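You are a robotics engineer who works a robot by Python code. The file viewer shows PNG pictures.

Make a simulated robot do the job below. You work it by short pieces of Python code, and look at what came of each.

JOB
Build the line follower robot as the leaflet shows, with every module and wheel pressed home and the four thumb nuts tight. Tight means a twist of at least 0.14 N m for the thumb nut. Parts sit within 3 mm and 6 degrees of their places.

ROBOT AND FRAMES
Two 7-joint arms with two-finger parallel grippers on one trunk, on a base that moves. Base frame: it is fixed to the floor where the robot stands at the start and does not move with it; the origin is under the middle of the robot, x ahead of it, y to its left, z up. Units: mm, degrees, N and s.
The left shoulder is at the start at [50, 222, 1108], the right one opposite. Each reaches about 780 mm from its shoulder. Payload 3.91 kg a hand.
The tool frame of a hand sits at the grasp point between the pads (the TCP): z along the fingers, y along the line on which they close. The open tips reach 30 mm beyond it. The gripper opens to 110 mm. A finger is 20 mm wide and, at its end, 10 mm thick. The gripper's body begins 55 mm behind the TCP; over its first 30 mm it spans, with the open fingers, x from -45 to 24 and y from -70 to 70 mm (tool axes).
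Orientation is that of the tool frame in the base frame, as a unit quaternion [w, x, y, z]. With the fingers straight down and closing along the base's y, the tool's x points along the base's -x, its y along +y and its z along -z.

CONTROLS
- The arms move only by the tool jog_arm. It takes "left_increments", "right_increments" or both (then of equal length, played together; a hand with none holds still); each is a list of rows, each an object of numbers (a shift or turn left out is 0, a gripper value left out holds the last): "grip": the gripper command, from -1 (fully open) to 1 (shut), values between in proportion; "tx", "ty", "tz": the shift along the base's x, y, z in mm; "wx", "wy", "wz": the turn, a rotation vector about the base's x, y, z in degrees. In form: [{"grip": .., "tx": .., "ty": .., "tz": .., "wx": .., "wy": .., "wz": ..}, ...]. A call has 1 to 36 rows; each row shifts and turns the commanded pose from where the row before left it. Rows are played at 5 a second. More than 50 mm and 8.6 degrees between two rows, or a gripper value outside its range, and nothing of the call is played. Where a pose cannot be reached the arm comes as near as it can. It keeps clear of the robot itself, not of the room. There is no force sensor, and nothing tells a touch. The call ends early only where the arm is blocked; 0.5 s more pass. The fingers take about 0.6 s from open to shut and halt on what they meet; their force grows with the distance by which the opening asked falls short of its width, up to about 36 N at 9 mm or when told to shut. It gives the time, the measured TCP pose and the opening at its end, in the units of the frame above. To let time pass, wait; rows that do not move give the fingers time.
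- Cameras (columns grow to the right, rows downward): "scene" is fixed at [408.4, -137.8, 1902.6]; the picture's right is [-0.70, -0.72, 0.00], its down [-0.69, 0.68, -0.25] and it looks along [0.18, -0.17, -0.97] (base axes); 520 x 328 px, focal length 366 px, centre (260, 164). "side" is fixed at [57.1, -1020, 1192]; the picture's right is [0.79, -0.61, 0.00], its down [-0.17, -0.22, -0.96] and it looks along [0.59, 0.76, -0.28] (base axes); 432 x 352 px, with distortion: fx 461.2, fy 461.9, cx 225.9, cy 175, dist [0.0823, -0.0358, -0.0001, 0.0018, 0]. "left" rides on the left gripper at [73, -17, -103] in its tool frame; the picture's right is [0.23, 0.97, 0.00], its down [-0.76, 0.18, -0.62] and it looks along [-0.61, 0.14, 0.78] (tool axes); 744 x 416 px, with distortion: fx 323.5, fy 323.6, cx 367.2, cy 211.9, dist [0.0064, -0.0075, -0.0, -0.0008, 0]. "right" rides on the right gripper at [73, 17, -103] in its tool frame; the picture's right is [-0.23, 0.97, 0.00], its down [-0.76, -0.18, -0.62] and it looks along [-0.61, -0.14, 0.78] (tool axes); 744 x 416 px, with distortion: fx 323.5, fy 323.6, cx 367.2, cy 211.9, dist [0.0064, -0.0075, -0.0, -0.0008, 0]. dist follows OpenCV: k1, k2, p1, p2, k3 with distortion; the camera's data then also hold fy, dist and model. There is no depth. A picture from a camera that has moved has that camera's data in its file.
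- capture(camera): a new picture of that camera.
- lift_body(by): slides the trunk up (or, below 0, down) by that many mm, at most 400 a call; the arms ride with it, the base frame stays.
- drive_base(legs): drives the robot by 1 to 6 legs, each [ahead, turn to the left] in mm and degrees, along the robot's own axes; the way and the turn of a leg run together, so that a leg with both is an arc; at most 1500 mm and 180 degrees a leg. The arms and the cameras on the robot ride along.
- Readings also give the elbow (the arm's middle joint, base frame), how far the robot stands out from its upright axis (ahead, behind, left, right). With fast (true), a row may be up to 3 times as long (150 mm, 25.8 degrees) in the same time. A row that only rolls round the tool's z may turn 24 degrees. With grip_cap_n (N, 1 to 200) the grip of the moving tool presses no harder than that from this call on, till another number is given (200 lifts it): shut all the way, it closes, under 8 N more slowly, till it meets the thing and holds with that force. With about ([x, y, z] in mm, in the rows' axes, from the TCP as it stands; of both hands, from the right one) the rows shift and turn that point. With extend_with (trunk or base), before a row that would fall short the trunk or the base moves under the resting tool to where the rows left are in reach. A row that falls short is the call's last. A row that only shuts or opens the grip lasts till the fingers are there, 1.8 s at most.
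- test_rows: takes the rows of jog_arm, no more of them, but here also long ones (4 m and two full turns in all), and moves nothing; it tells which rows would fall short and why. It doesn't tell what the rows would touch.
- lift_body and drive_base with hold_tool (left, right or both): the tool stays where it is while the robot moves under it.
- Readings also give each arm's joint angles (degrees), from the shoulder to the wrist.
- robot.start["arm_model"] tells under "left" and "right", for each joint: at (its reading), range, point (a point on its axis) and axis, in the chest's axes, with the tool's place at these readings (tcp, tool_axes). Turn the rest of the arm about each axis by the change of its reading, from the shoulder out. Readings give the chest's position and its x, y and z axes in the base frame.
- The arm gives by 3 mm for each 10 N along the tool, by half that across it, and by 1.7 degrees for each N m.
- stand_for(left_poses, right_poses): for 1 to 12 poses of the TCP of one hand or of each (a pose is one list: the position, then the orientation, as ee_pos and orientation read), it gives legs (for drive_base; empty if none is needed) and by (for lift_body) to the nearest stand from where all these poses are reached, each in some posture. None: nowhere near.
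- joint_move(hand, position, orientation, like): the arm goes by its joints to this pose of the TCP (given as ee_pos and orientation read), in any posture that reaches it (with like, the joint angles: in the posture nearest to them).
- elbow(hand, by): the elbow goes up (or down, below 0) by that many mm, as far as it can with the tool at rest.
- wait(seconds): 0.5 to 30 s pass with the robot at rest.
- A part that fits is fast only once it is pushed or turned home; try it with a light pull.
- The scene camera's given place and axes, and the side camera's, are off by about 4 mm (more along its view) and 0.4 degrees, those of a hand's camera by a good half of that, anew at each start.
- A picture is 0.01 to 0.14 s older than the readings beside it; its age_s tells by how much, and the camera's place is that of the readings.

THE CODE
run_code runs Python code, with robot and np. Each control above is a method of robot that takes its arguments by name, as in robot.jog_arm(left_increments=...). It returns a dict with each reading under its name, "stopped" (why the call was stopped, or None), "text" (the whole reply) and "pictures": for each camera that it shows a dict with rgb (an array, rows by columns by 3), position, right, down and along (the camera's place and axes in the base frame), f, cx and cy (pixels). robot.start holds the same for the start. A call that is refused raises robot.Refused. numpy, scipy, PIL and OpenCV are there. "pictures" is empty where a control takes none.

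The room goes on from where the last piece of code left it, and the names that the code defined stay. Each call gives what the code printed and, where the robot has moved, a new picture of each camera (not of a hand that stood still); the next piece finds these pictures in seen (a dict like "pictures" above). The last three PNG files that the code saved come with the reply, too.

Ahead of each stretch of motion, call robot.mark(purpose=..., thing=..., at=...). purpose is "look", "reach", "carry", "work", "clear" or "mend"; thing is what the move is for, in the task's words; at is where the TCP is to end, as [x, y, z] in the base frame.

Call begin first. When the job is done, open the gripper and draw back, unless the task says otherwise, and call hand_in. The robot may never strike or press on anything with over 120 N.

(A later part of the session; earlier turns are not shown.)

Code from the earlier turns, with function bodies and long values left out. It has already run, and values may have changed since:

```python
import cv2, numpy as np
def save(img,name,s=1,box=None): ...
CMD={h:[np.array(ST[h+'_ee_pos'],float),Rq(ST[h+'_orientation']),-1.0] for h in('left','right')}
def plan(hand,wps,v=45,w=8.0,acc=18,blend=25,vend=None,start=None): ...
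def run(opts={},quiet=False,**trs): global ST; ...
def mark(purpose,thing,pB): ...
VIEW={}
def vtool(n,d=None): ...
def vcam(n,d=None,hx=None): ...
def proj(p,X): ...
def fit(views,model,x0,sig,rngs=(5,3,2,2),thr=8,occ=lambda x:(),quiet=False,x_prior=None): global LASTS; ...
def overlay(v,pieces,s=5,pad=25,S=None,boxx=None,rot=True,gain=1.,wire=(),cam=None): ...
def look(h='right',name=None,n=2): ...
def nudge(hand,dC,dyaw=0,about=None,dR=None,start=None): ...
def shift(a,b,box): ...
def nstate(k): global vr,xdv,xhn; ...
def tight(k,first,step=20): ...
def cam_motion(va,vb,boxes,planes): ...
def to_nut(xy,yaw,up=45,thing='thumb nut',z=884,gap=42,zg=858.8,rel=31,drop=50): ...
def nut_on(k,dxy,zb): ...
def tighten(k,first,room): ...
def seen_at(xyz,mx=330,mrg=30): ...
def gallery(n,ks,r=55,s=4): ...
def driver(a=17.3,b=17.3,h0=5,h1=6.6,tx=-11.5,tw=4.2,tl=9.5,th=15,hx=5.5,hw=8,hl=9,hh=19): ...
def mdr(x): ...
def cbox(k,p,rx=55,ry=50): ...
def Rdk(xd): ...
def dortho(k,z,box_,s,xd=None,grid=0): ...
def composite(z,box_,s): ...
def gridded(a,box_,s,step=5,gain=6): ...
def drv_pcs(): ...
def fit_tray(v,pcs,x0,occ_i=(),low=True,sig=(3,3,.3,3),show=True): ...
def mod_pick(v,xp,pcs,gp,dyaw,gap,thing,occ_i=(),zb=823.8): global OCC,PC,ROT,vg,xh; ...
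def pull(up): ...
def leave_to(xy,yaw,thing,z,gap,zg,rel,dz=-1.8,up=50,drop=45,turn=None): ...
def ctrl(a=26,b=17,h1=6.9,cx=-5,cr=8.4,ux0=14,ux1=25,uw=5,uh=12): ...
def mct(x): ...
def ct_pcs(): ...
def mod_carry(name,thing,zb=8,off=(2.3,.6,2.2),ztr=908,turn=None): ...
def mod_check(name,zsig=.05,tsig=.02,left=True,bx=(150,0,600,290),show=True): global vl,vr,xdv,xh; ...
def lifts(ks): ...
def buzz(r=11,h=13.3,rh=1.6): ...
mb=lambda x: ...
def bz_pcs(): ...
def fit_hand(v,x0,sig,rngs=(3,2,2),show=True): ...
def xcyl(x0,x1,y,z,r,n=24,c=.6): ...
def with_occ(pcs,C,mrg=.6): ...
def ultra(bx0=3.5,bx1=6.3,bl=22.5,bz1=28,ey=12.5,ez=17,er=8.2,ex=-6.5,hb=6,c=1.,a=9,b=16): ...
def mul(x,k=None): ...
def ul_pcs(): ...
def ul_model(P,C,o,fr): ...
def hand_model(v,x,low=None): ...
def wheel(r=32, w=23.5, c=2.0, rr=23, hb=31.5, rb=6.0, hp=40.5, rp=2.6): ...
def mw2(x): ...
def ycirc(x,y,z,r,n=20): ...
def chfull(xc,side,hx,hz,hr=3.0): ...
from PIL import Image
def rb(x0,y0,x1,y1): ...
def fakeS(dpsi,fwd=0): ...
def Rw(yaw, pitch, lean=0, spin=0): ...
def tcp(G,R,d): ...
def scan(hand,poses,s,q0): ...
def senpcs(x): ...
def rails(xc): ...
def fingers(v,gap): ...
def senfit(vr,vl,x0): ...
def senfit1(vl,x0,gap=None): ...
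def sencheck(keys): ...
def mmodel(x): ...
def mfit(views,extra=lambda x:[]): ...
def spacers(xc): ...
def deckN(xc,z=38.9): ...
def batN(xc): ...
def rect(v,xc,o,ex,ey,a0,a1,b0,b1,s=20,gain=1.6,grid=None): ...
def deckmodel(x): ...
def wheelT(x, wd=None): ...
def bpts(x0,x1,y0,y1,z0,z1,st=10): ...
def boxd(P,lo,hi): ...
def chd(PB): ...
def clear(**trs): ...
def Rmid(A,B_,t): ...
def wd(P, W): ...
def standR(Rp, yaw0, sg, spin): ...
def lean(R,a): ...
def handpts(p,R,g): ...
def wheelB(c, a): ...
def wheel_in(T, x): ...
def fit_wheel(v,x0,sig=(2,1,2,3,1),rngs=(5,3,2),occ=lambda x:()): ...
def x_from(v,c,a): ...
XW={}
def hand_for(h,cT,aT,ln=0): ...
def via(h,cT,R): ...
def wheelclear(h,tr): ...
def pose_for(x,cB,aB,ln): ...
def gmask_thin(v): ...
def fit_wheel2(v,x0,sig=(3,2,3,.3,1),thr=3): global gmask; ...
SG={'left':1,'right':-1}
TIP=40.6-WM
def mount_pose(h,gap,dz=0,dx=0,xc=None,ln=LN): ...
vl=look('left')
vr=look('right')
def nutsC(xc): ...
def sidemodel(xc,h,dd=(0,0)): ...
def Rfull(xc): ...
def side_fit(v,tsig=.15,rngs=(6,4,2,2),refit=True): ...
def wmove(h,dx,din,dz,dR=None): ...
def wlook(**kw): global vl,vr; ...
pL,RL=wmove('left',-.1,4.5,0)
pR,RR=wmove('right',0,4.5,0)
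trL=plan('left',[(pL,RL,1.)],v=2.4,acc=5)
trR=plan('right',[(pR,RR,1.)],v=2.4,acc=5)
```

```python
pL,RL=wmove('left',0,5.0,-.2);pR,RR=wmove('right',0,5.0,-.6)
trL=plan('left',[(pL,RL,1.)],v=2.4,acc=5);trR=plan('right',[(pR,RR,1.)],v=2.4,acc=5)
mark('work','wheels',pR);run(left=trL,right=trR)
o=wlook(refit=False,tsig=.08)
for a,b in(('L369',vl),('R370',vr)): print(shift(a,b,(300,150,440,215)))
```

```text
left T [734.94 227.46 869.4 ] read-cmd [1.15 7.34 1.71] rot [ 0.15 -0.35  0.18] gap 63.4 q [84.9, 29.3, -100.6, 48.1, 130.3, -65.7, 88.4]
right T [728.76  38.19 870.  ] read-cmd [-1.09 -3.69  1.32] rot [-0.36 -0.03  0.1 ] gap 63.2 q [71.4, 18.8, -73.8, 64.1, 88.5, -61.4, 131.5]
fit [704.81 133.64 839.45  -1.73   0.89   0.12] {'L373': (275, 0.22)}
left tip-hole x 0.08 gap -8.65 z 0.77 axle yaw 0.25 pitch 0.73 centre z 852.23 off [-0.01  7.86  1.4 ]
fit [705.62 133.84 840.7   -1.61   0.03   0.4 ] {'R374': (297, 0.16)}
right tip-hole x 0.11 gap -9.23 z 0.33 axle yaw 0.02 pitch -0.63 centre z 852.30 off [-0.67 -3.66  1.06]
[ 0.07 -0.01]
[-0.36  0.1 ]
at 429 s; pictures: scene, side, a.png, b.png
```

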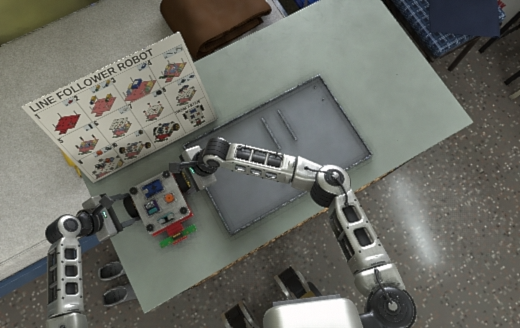

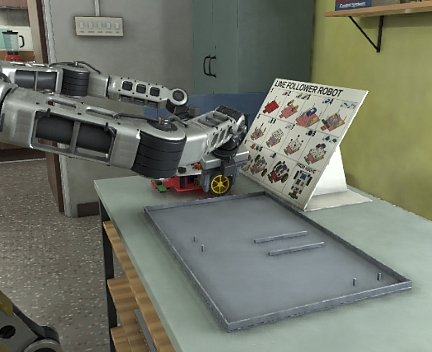

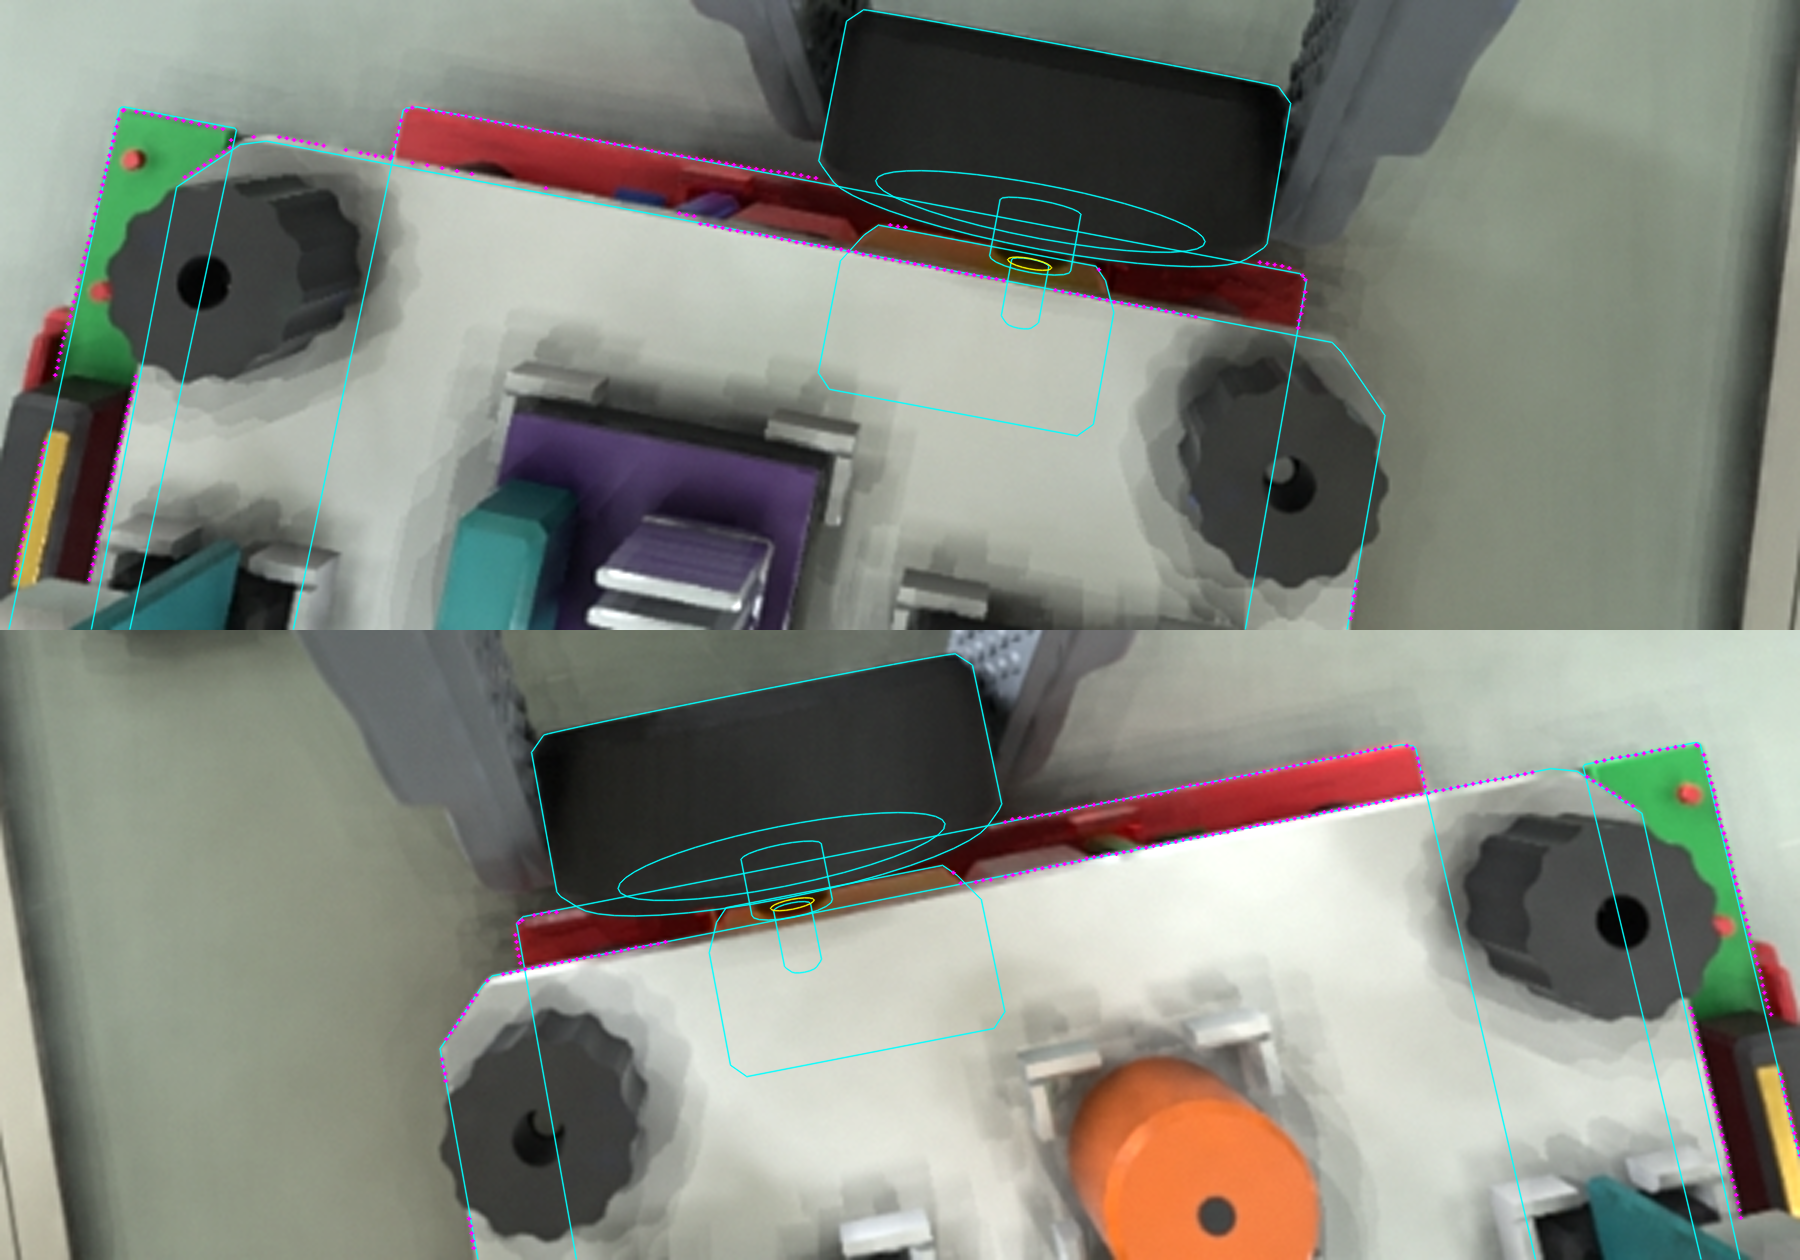

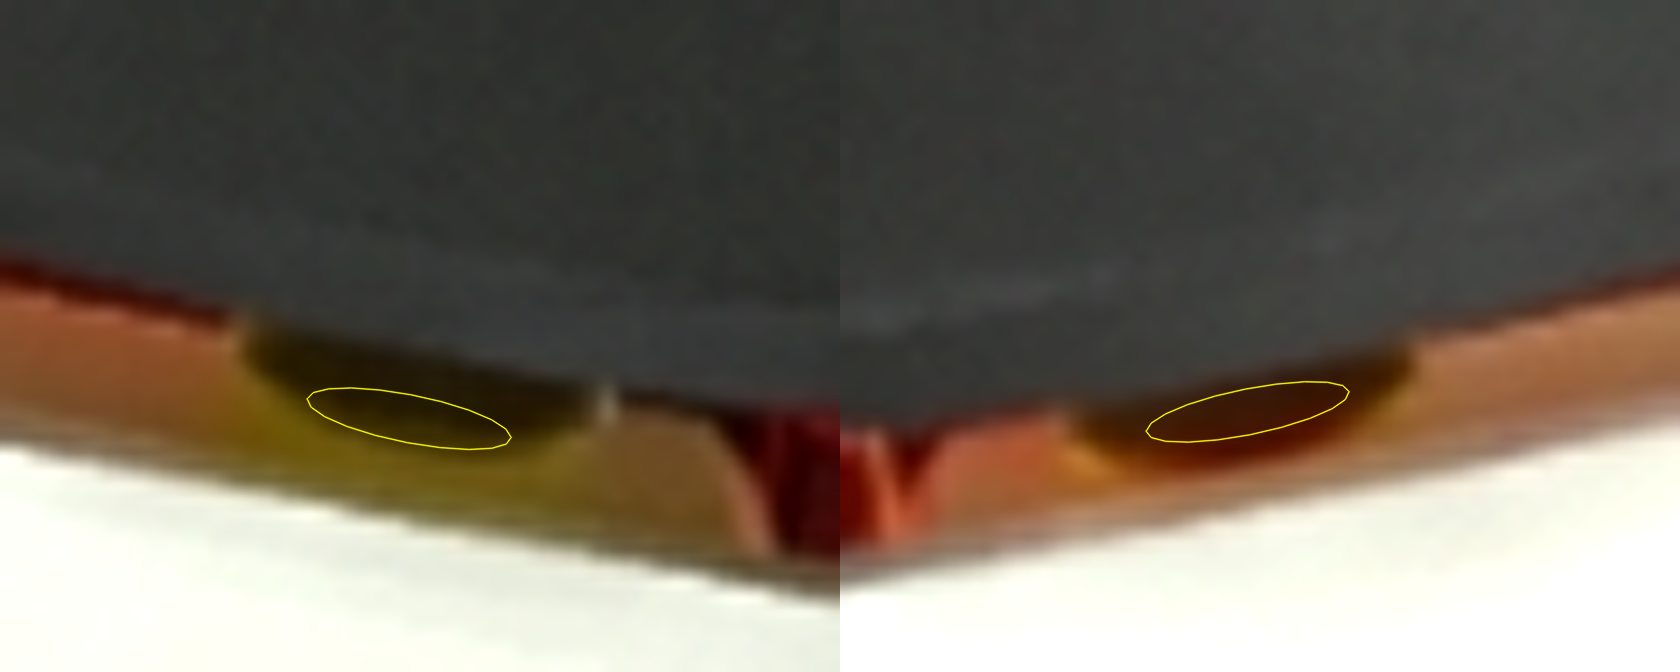

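```python
vP1=(vl,vr)
pL,RL=wmove('left',0,2.1,-.5);pR,RR=wmove('right',0,2.1,-.5)
trL=[(pL,RL,1.)]*2;trR=[(pR,RR,1.)]*2
mark('work','wheels',pR);run(left=trL,right=trR)
o=wlook(refit=False,tsig=.08)
def wrel(ref,cur):
    for h,a,b in zip(('left','right'),ref,cur):
        bx={'left':dict(tyre=(300,160,440,215),hub=(355,114,400,132),plateF=(560,140,600,175),plateR=(280,95,305,122),nutR=(255,10,335,90),nutF=(595,80,695,150),cap=(470,125,530,150)),
            'right':dict(tyre=(300,160,440,215),hub=(335,110,380,130),plateF=(135,145,175,175),plateR=(430,88,455,115),nutR=(395,5,480,85),nutF=(40,75,135,150),cap=(205,130,262,150))}[h]
        out={}
        for k,v in bx.items():
            try: out[k]=shift(a,b,v).round(2).tolist()
            except Exception: out[k]=None
        print(h,{k:(None if v is None else [round(q,2) for q in v]) for k,v in out.items()})
wrel(vP1,(vl,vr));vP2=(vl,vr)
```

```text
left T [734.96 227.36 869.5 ] read-cmd [1.24 9.34 2.31] rot [ 0.27 -0.44  0.15] gap 63.4 q [84.9, 29.2, -100.6, 48.0, 130.2, -65.8, 88.4]
right T [728.84  38.32 870.  ] read-cmd [-1.07 -5.67  1.82] rot [-0.36 -0.08  0.25] gap 63.2 q [71.4, 18.7, -73.8, 63.9, 88.5, -61.5, 131.4]
fit [704.71 133.94 839.81  -1.79   0.81   0.09] {'L375': (296, 0.27)}
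left tip-hole x 0.06 gap -8.65 z 0.75 axle yaw 0.31 pitch 0.51 centre z 852.59 off [-0.04 10.2   2.3 ]
fit [705.59 133.88 840.72  -1.54   0.03   0.34] {'R376': (297, 0.17)}
right tip-hole x 0.15 gap -9.29 z 0.25 axle yaw 0.05 pitch -0.67 centre z 852.29 off [-0.61 -5.62  1.56]
left {'tyre': [-0.02, -0.01], 'hub': [-0.21, 0.11], 'plateF': [-0.17, 0.17], 'plateR': [-0.11, 0.17], 'nutR': [-0.19, 0.31], 'nutF': [0.15, 0.35], 'cap': [-0.42, 0.15]}
right {'tyre': [-0.11, -0.02], 'hub': [0.04, 0.01], 'plateF': [0.07, 0.15], 'plateR': [0.33, 0.07], 'nutR': [0.04, 0.33], 'nutF': [-0.03, 0.22], 'cap': [0.56, 0.07]}
at 429 s; pictures: scene, side, a.png, b.png
```

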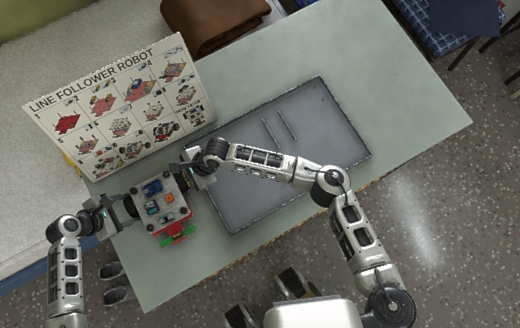

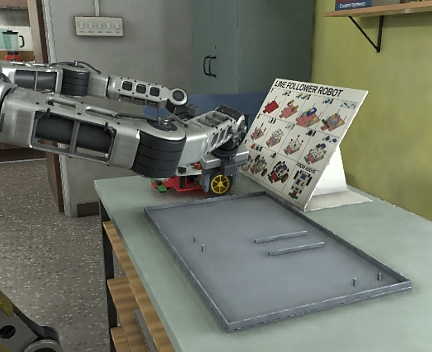

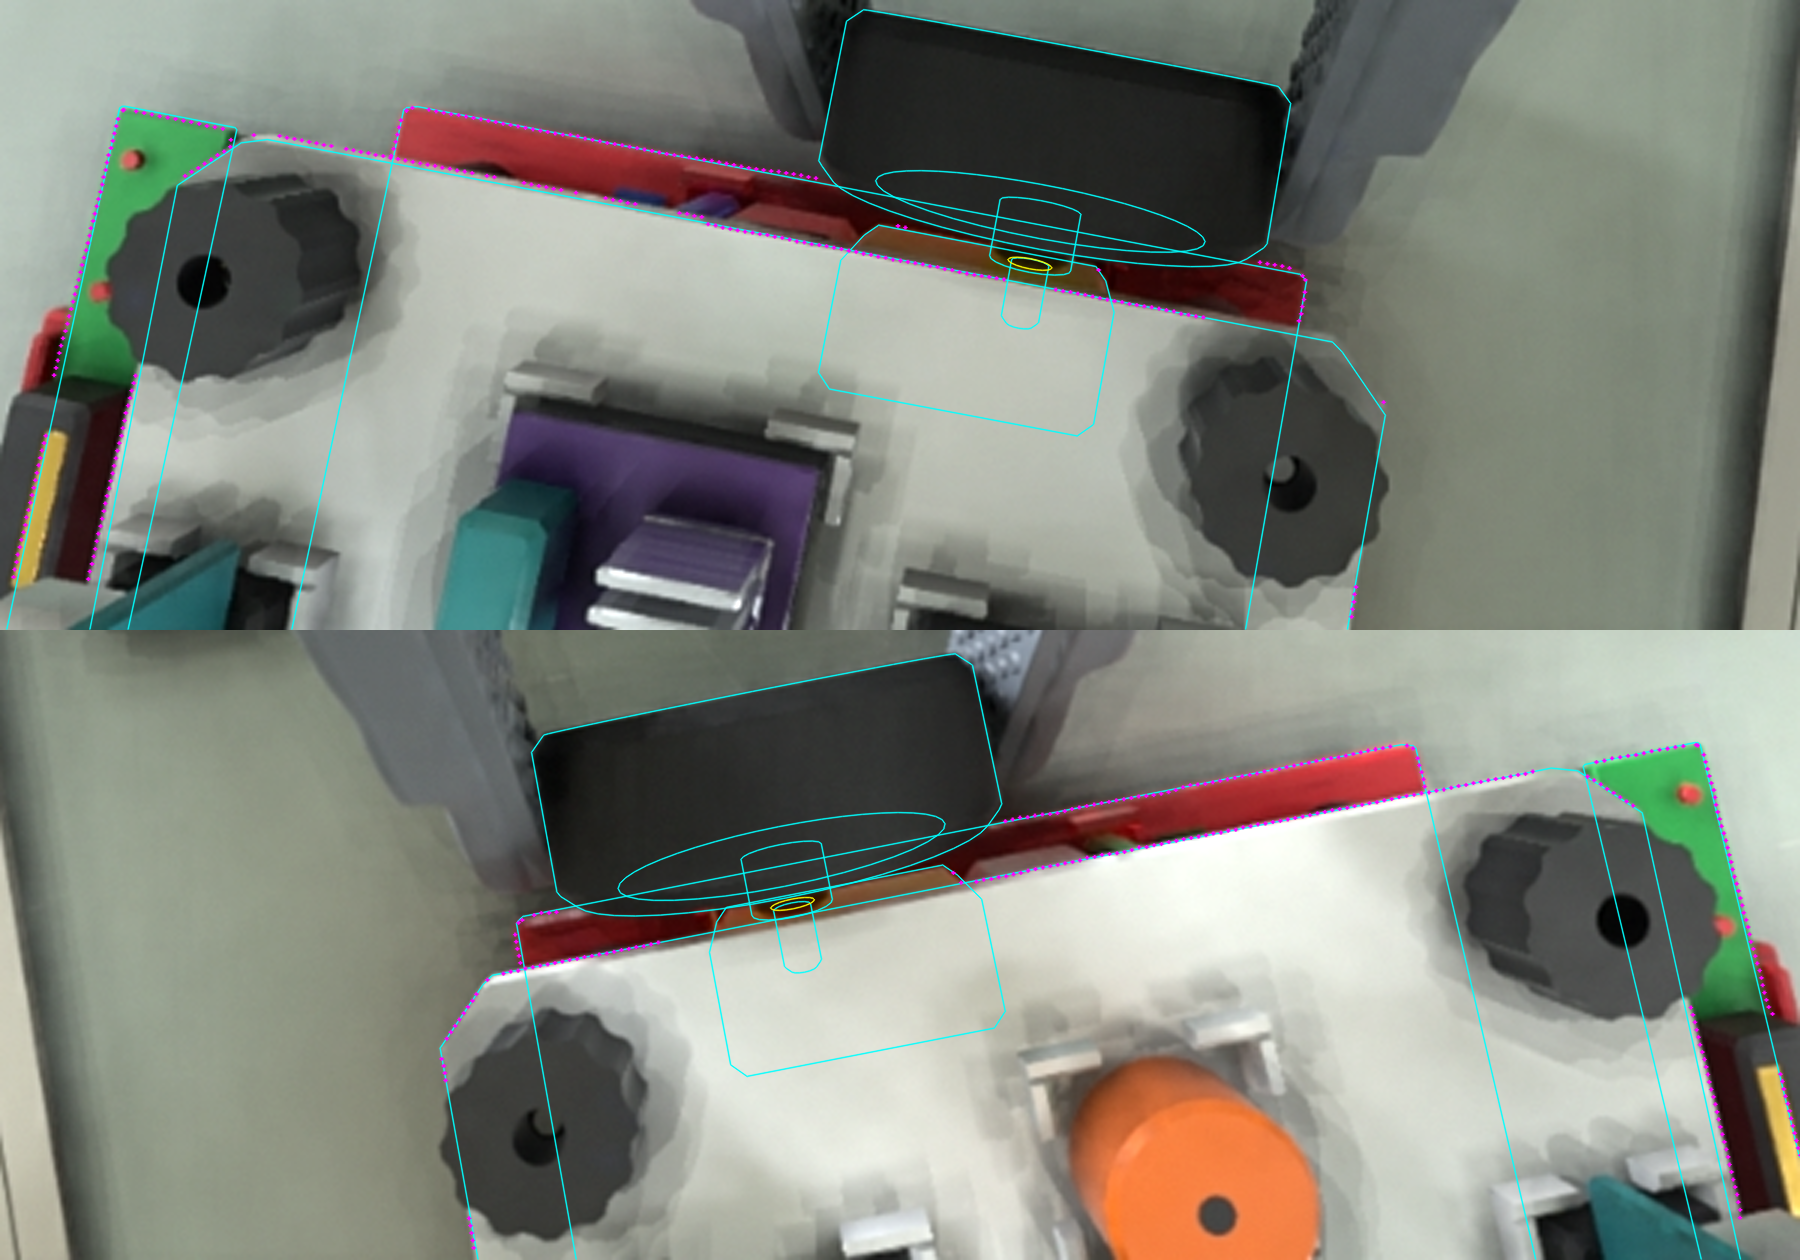

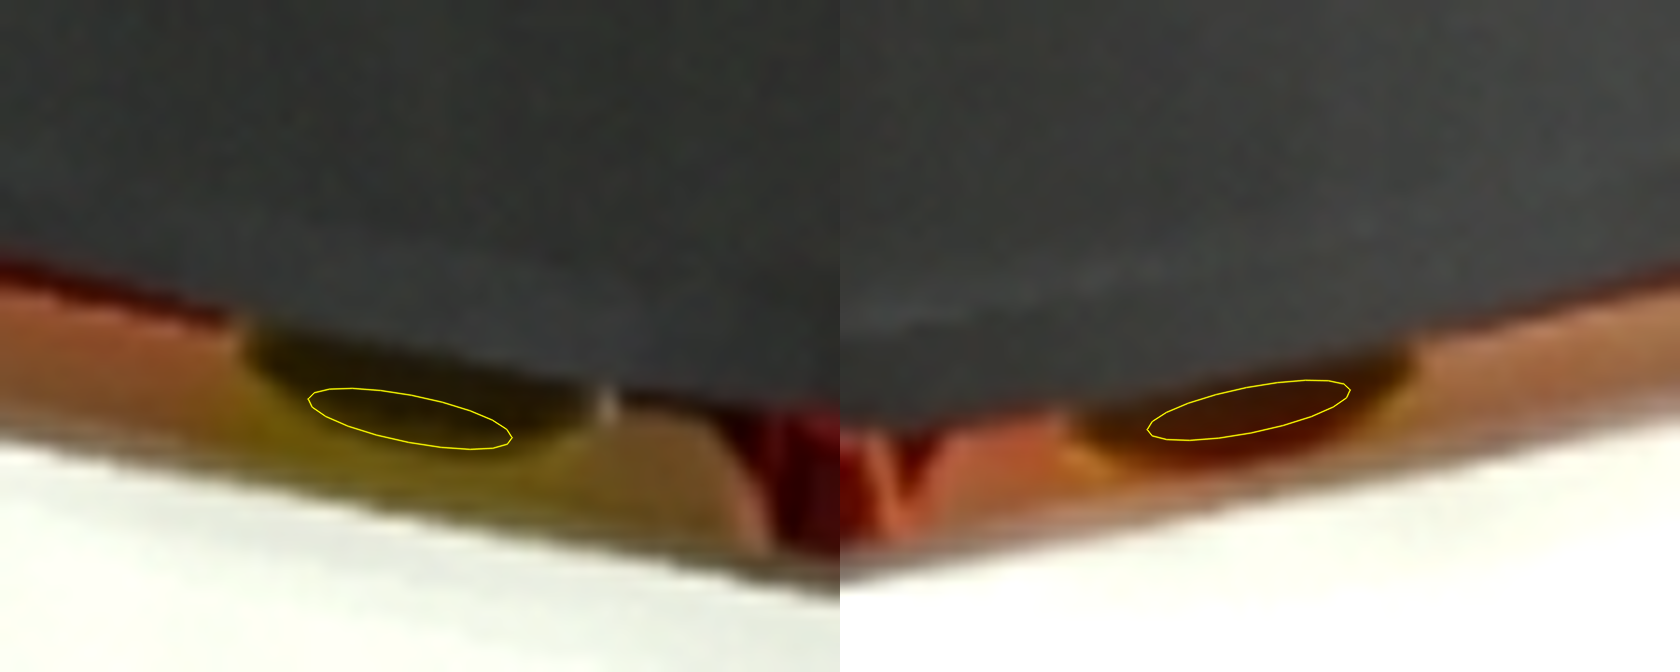

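```python
pL,RL=wmove('left',0,-7.8,2.2);pR,RR=wmove('right',0,-7.4,1.9)
trL=plan('left',[(pL,RL,1.)],v=2.6,acc=5,vend=2);trR=plan('right',[(pR,RR,1.)],v=2.6,acc=5,vend=2)
mark('work','wheels',pR);run(left=trL,right=trR)
o=wlook(refit=False,tsig=.08);wrel(vP2,(vl,vr));vP3=(vl,vr)
```

```text
left T [735.08 227.7  869.3 ] read-cmd [ 1.14  1.89 -0.09] rot [-0.1  -0.22 -0.14] gap 63.4 q [84.7, 29.2, -100.2, 47.6, 130.4, -66.2, 87.8]
right T [729.6   37.38 871.7 ] read-cmd [-0.11  0.79  1.62] rot [ 0.24 -0.04  0.12] gap 63.2 q [71.2, 19.3, -73.4, 64.6, 88.7, -61.2, 131.3]
fit [704.99 134.21 839.02  -1.73   1.     0.15] {'L377': (266, 0.21)}
left tip-hole x -0.07 gap -8.47 z 0.84 axle yaw -0.05 pitch 1.09 centre z 851.83 off [ 0.11  2.97 -0.76]
fit [705.83 133.94 841.08  -1.6   -0.01   0.35] {'R378': (297, 0.16)}
right tip-hole x -0.04 gap -8.37 z 1.08 axle yaw 0.04 pitch -0.06 centre z 853.23 off [-0.48  0.73  0.45]
left {'tyre': [0.07, 0.01], 'hub': [1.65, -0.2], 'plateF': [0.16, -1.81], 'plateR': [0.43, -0.25], 'nutR': [-0.02, -0.85], 'nutF': [-0.63, -2.55], 'cap': [2.18, -1.14]}
right {'tyre': [0.33, -0.08], 'hub': [-0.59, -0.3], 'plateF': [0.21, -2.89], 'plateR': [-1.1, -2.49], 'nutR': [-0.81, -2.81], 'nutF': [1.84, -3.25], 'cap': [-3.27, -2.05]}
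at 430 s; pictures: scene, side, a.png, b.png
```

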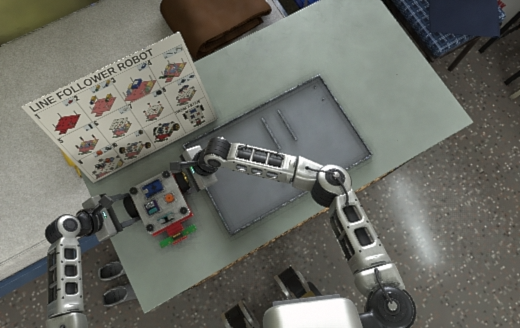

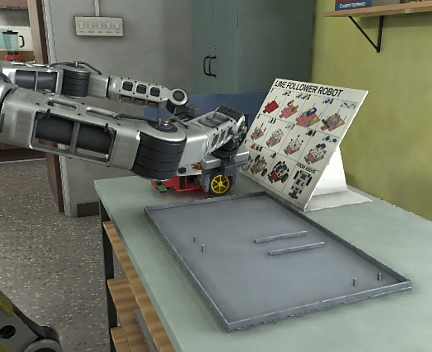

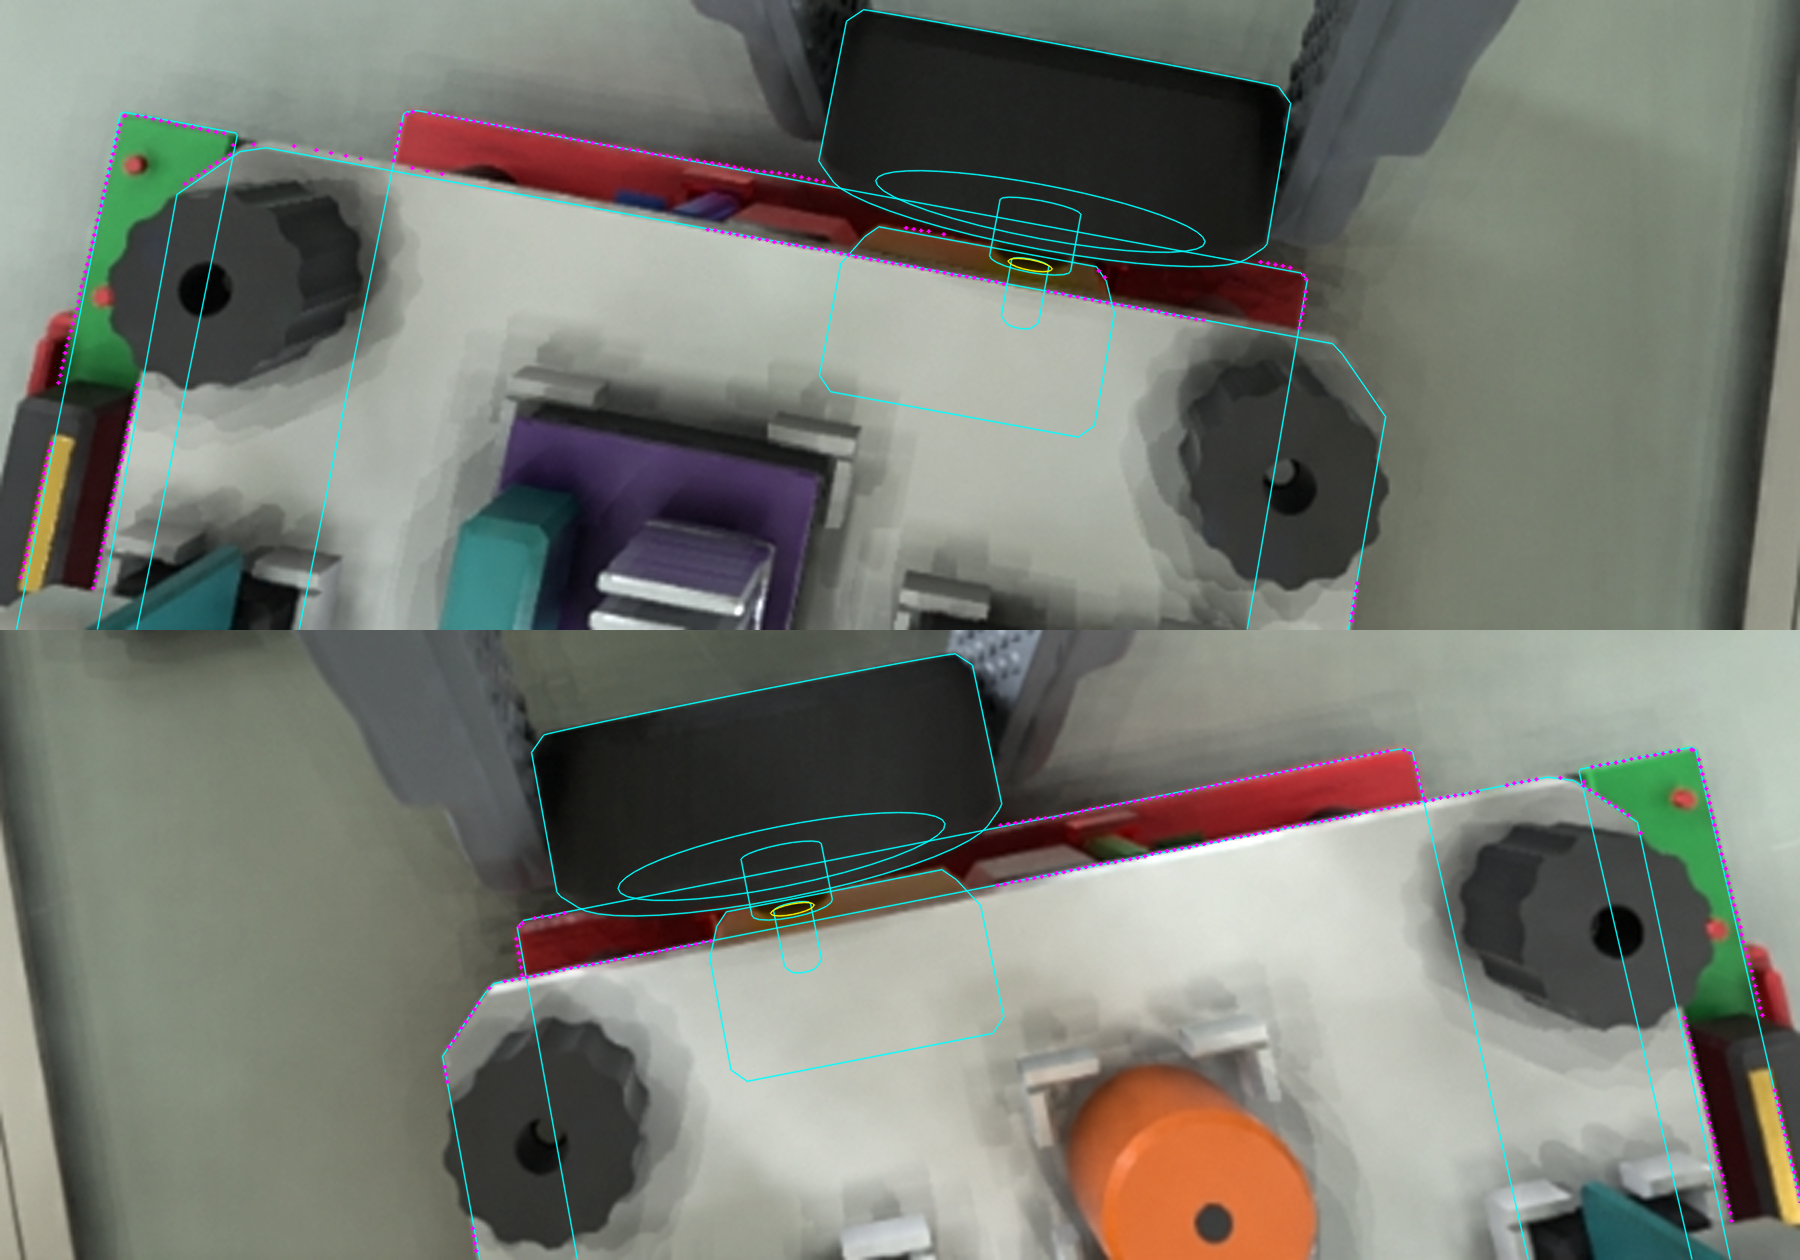

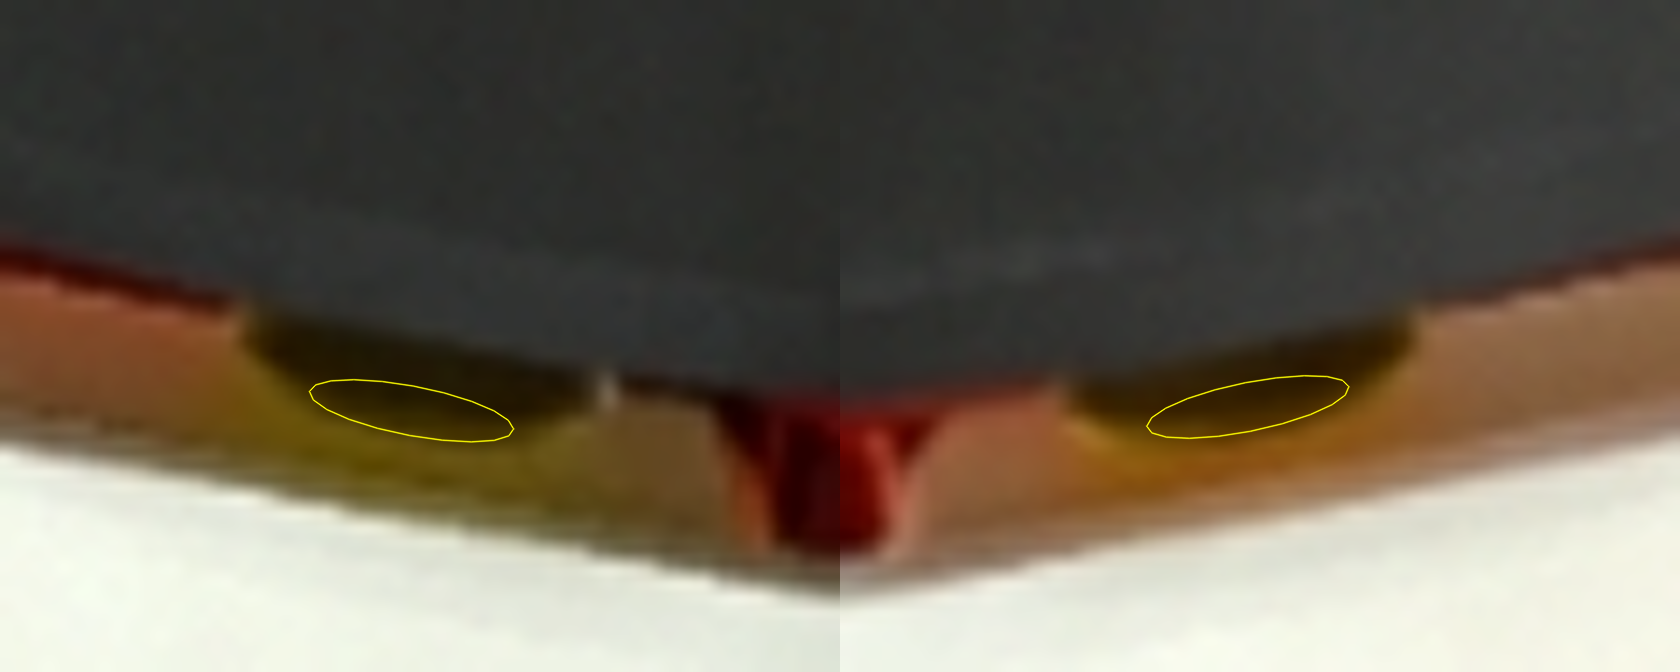

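```python
XCV={}
def chassis_only(v,x0):
    h=VIEW[v]['h'];W=wheelB(*wheel_in(vtool(v),XW[h]))
    def md(x):
        m=sidemodel(x,h);m[2]=(m[2][0],None);return with_occ(m,vcam(v)['position'],.2)
    return fit([v],md,x0,[3,3,1.5,1.5,.1,.1],rngs=(5,3,2,2),thr=6,occ=lambda x:[p[0] for p in W],x_prior=np.r_[x0[:2],840.2,x0[3],0,.3],quiet=True)
rows=[]
for v in ['R366','R370','R372','R374','R376','R378']:
    XCV[v]=chassis_only(v,np.r_[705.5,133.9,840.6,-1.55,0,.3]);print(v,XCV[v])
    im=rect(v,XCV[v],(0,0,3),(1,0,0),(0,1,0),-35,52,-66,-52,s=20,gain=1.9,grid=[-63,-59.5]);cv2.putText(im,v,(40,25),0,.9,(255,255,0),2);rows.append(im)
Image.fromarray(np.vstack(rows)).save('a.png')
rows=[]
for v in ['L365','L369','L371','L373','L375','L377']:
    XCV[v]=chassis_only(v,np.r_[704.7,133.9,840.2,-1.7,0,.1]);print(v,XCV[v])
    im=rect(v,XCV[v],(0,0,3),(1,0,0),(0,-1,0),-35,52,-66,-52,s=20,gain=1.9,grid=[-63,-59.5]);cv2.putText(im,v,(40,25),0,.9,(255,255,0),2);rows.append(im)
Image.fromarray(np.vstack(rows)).save('b.png')
```

```text
R366 [706.24 133.36 841.58  -1.48   0.11   0.31]
R370 [705.53 133.66 840.26  -1.53  -0.04   0.4 ]
R372 [705.48 134.86 840.73  -1.46  -0.1    0.37]
R374 [705.62 133.85 840.7   -1.61   0.03   0.4 ]
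R376 [705.59 133.88 840.72  -1.54   0.03   0.34]
R378 [705.83 133.94 841.09  -1.6   -0.01   0.35]
L365 [704.9  133.24 841.    -1.64  -0.15   0.16]
L369 [704.43 133.34 840.21  -1.61   0.15   0.13]
L371 [704.27 135.03 840.23  -1.58  -0.04   0.11]
L373 [704.94 133.81 839.84  -1.59  -0.03   0.2 ]
L375 [704.85 134.12 840.14  -1.59   0.     0.17]
L377 [705.09 134.36 839.43  -1.61  -0.01   0.21]
at 430 s; pictures: a.png, b.png
```

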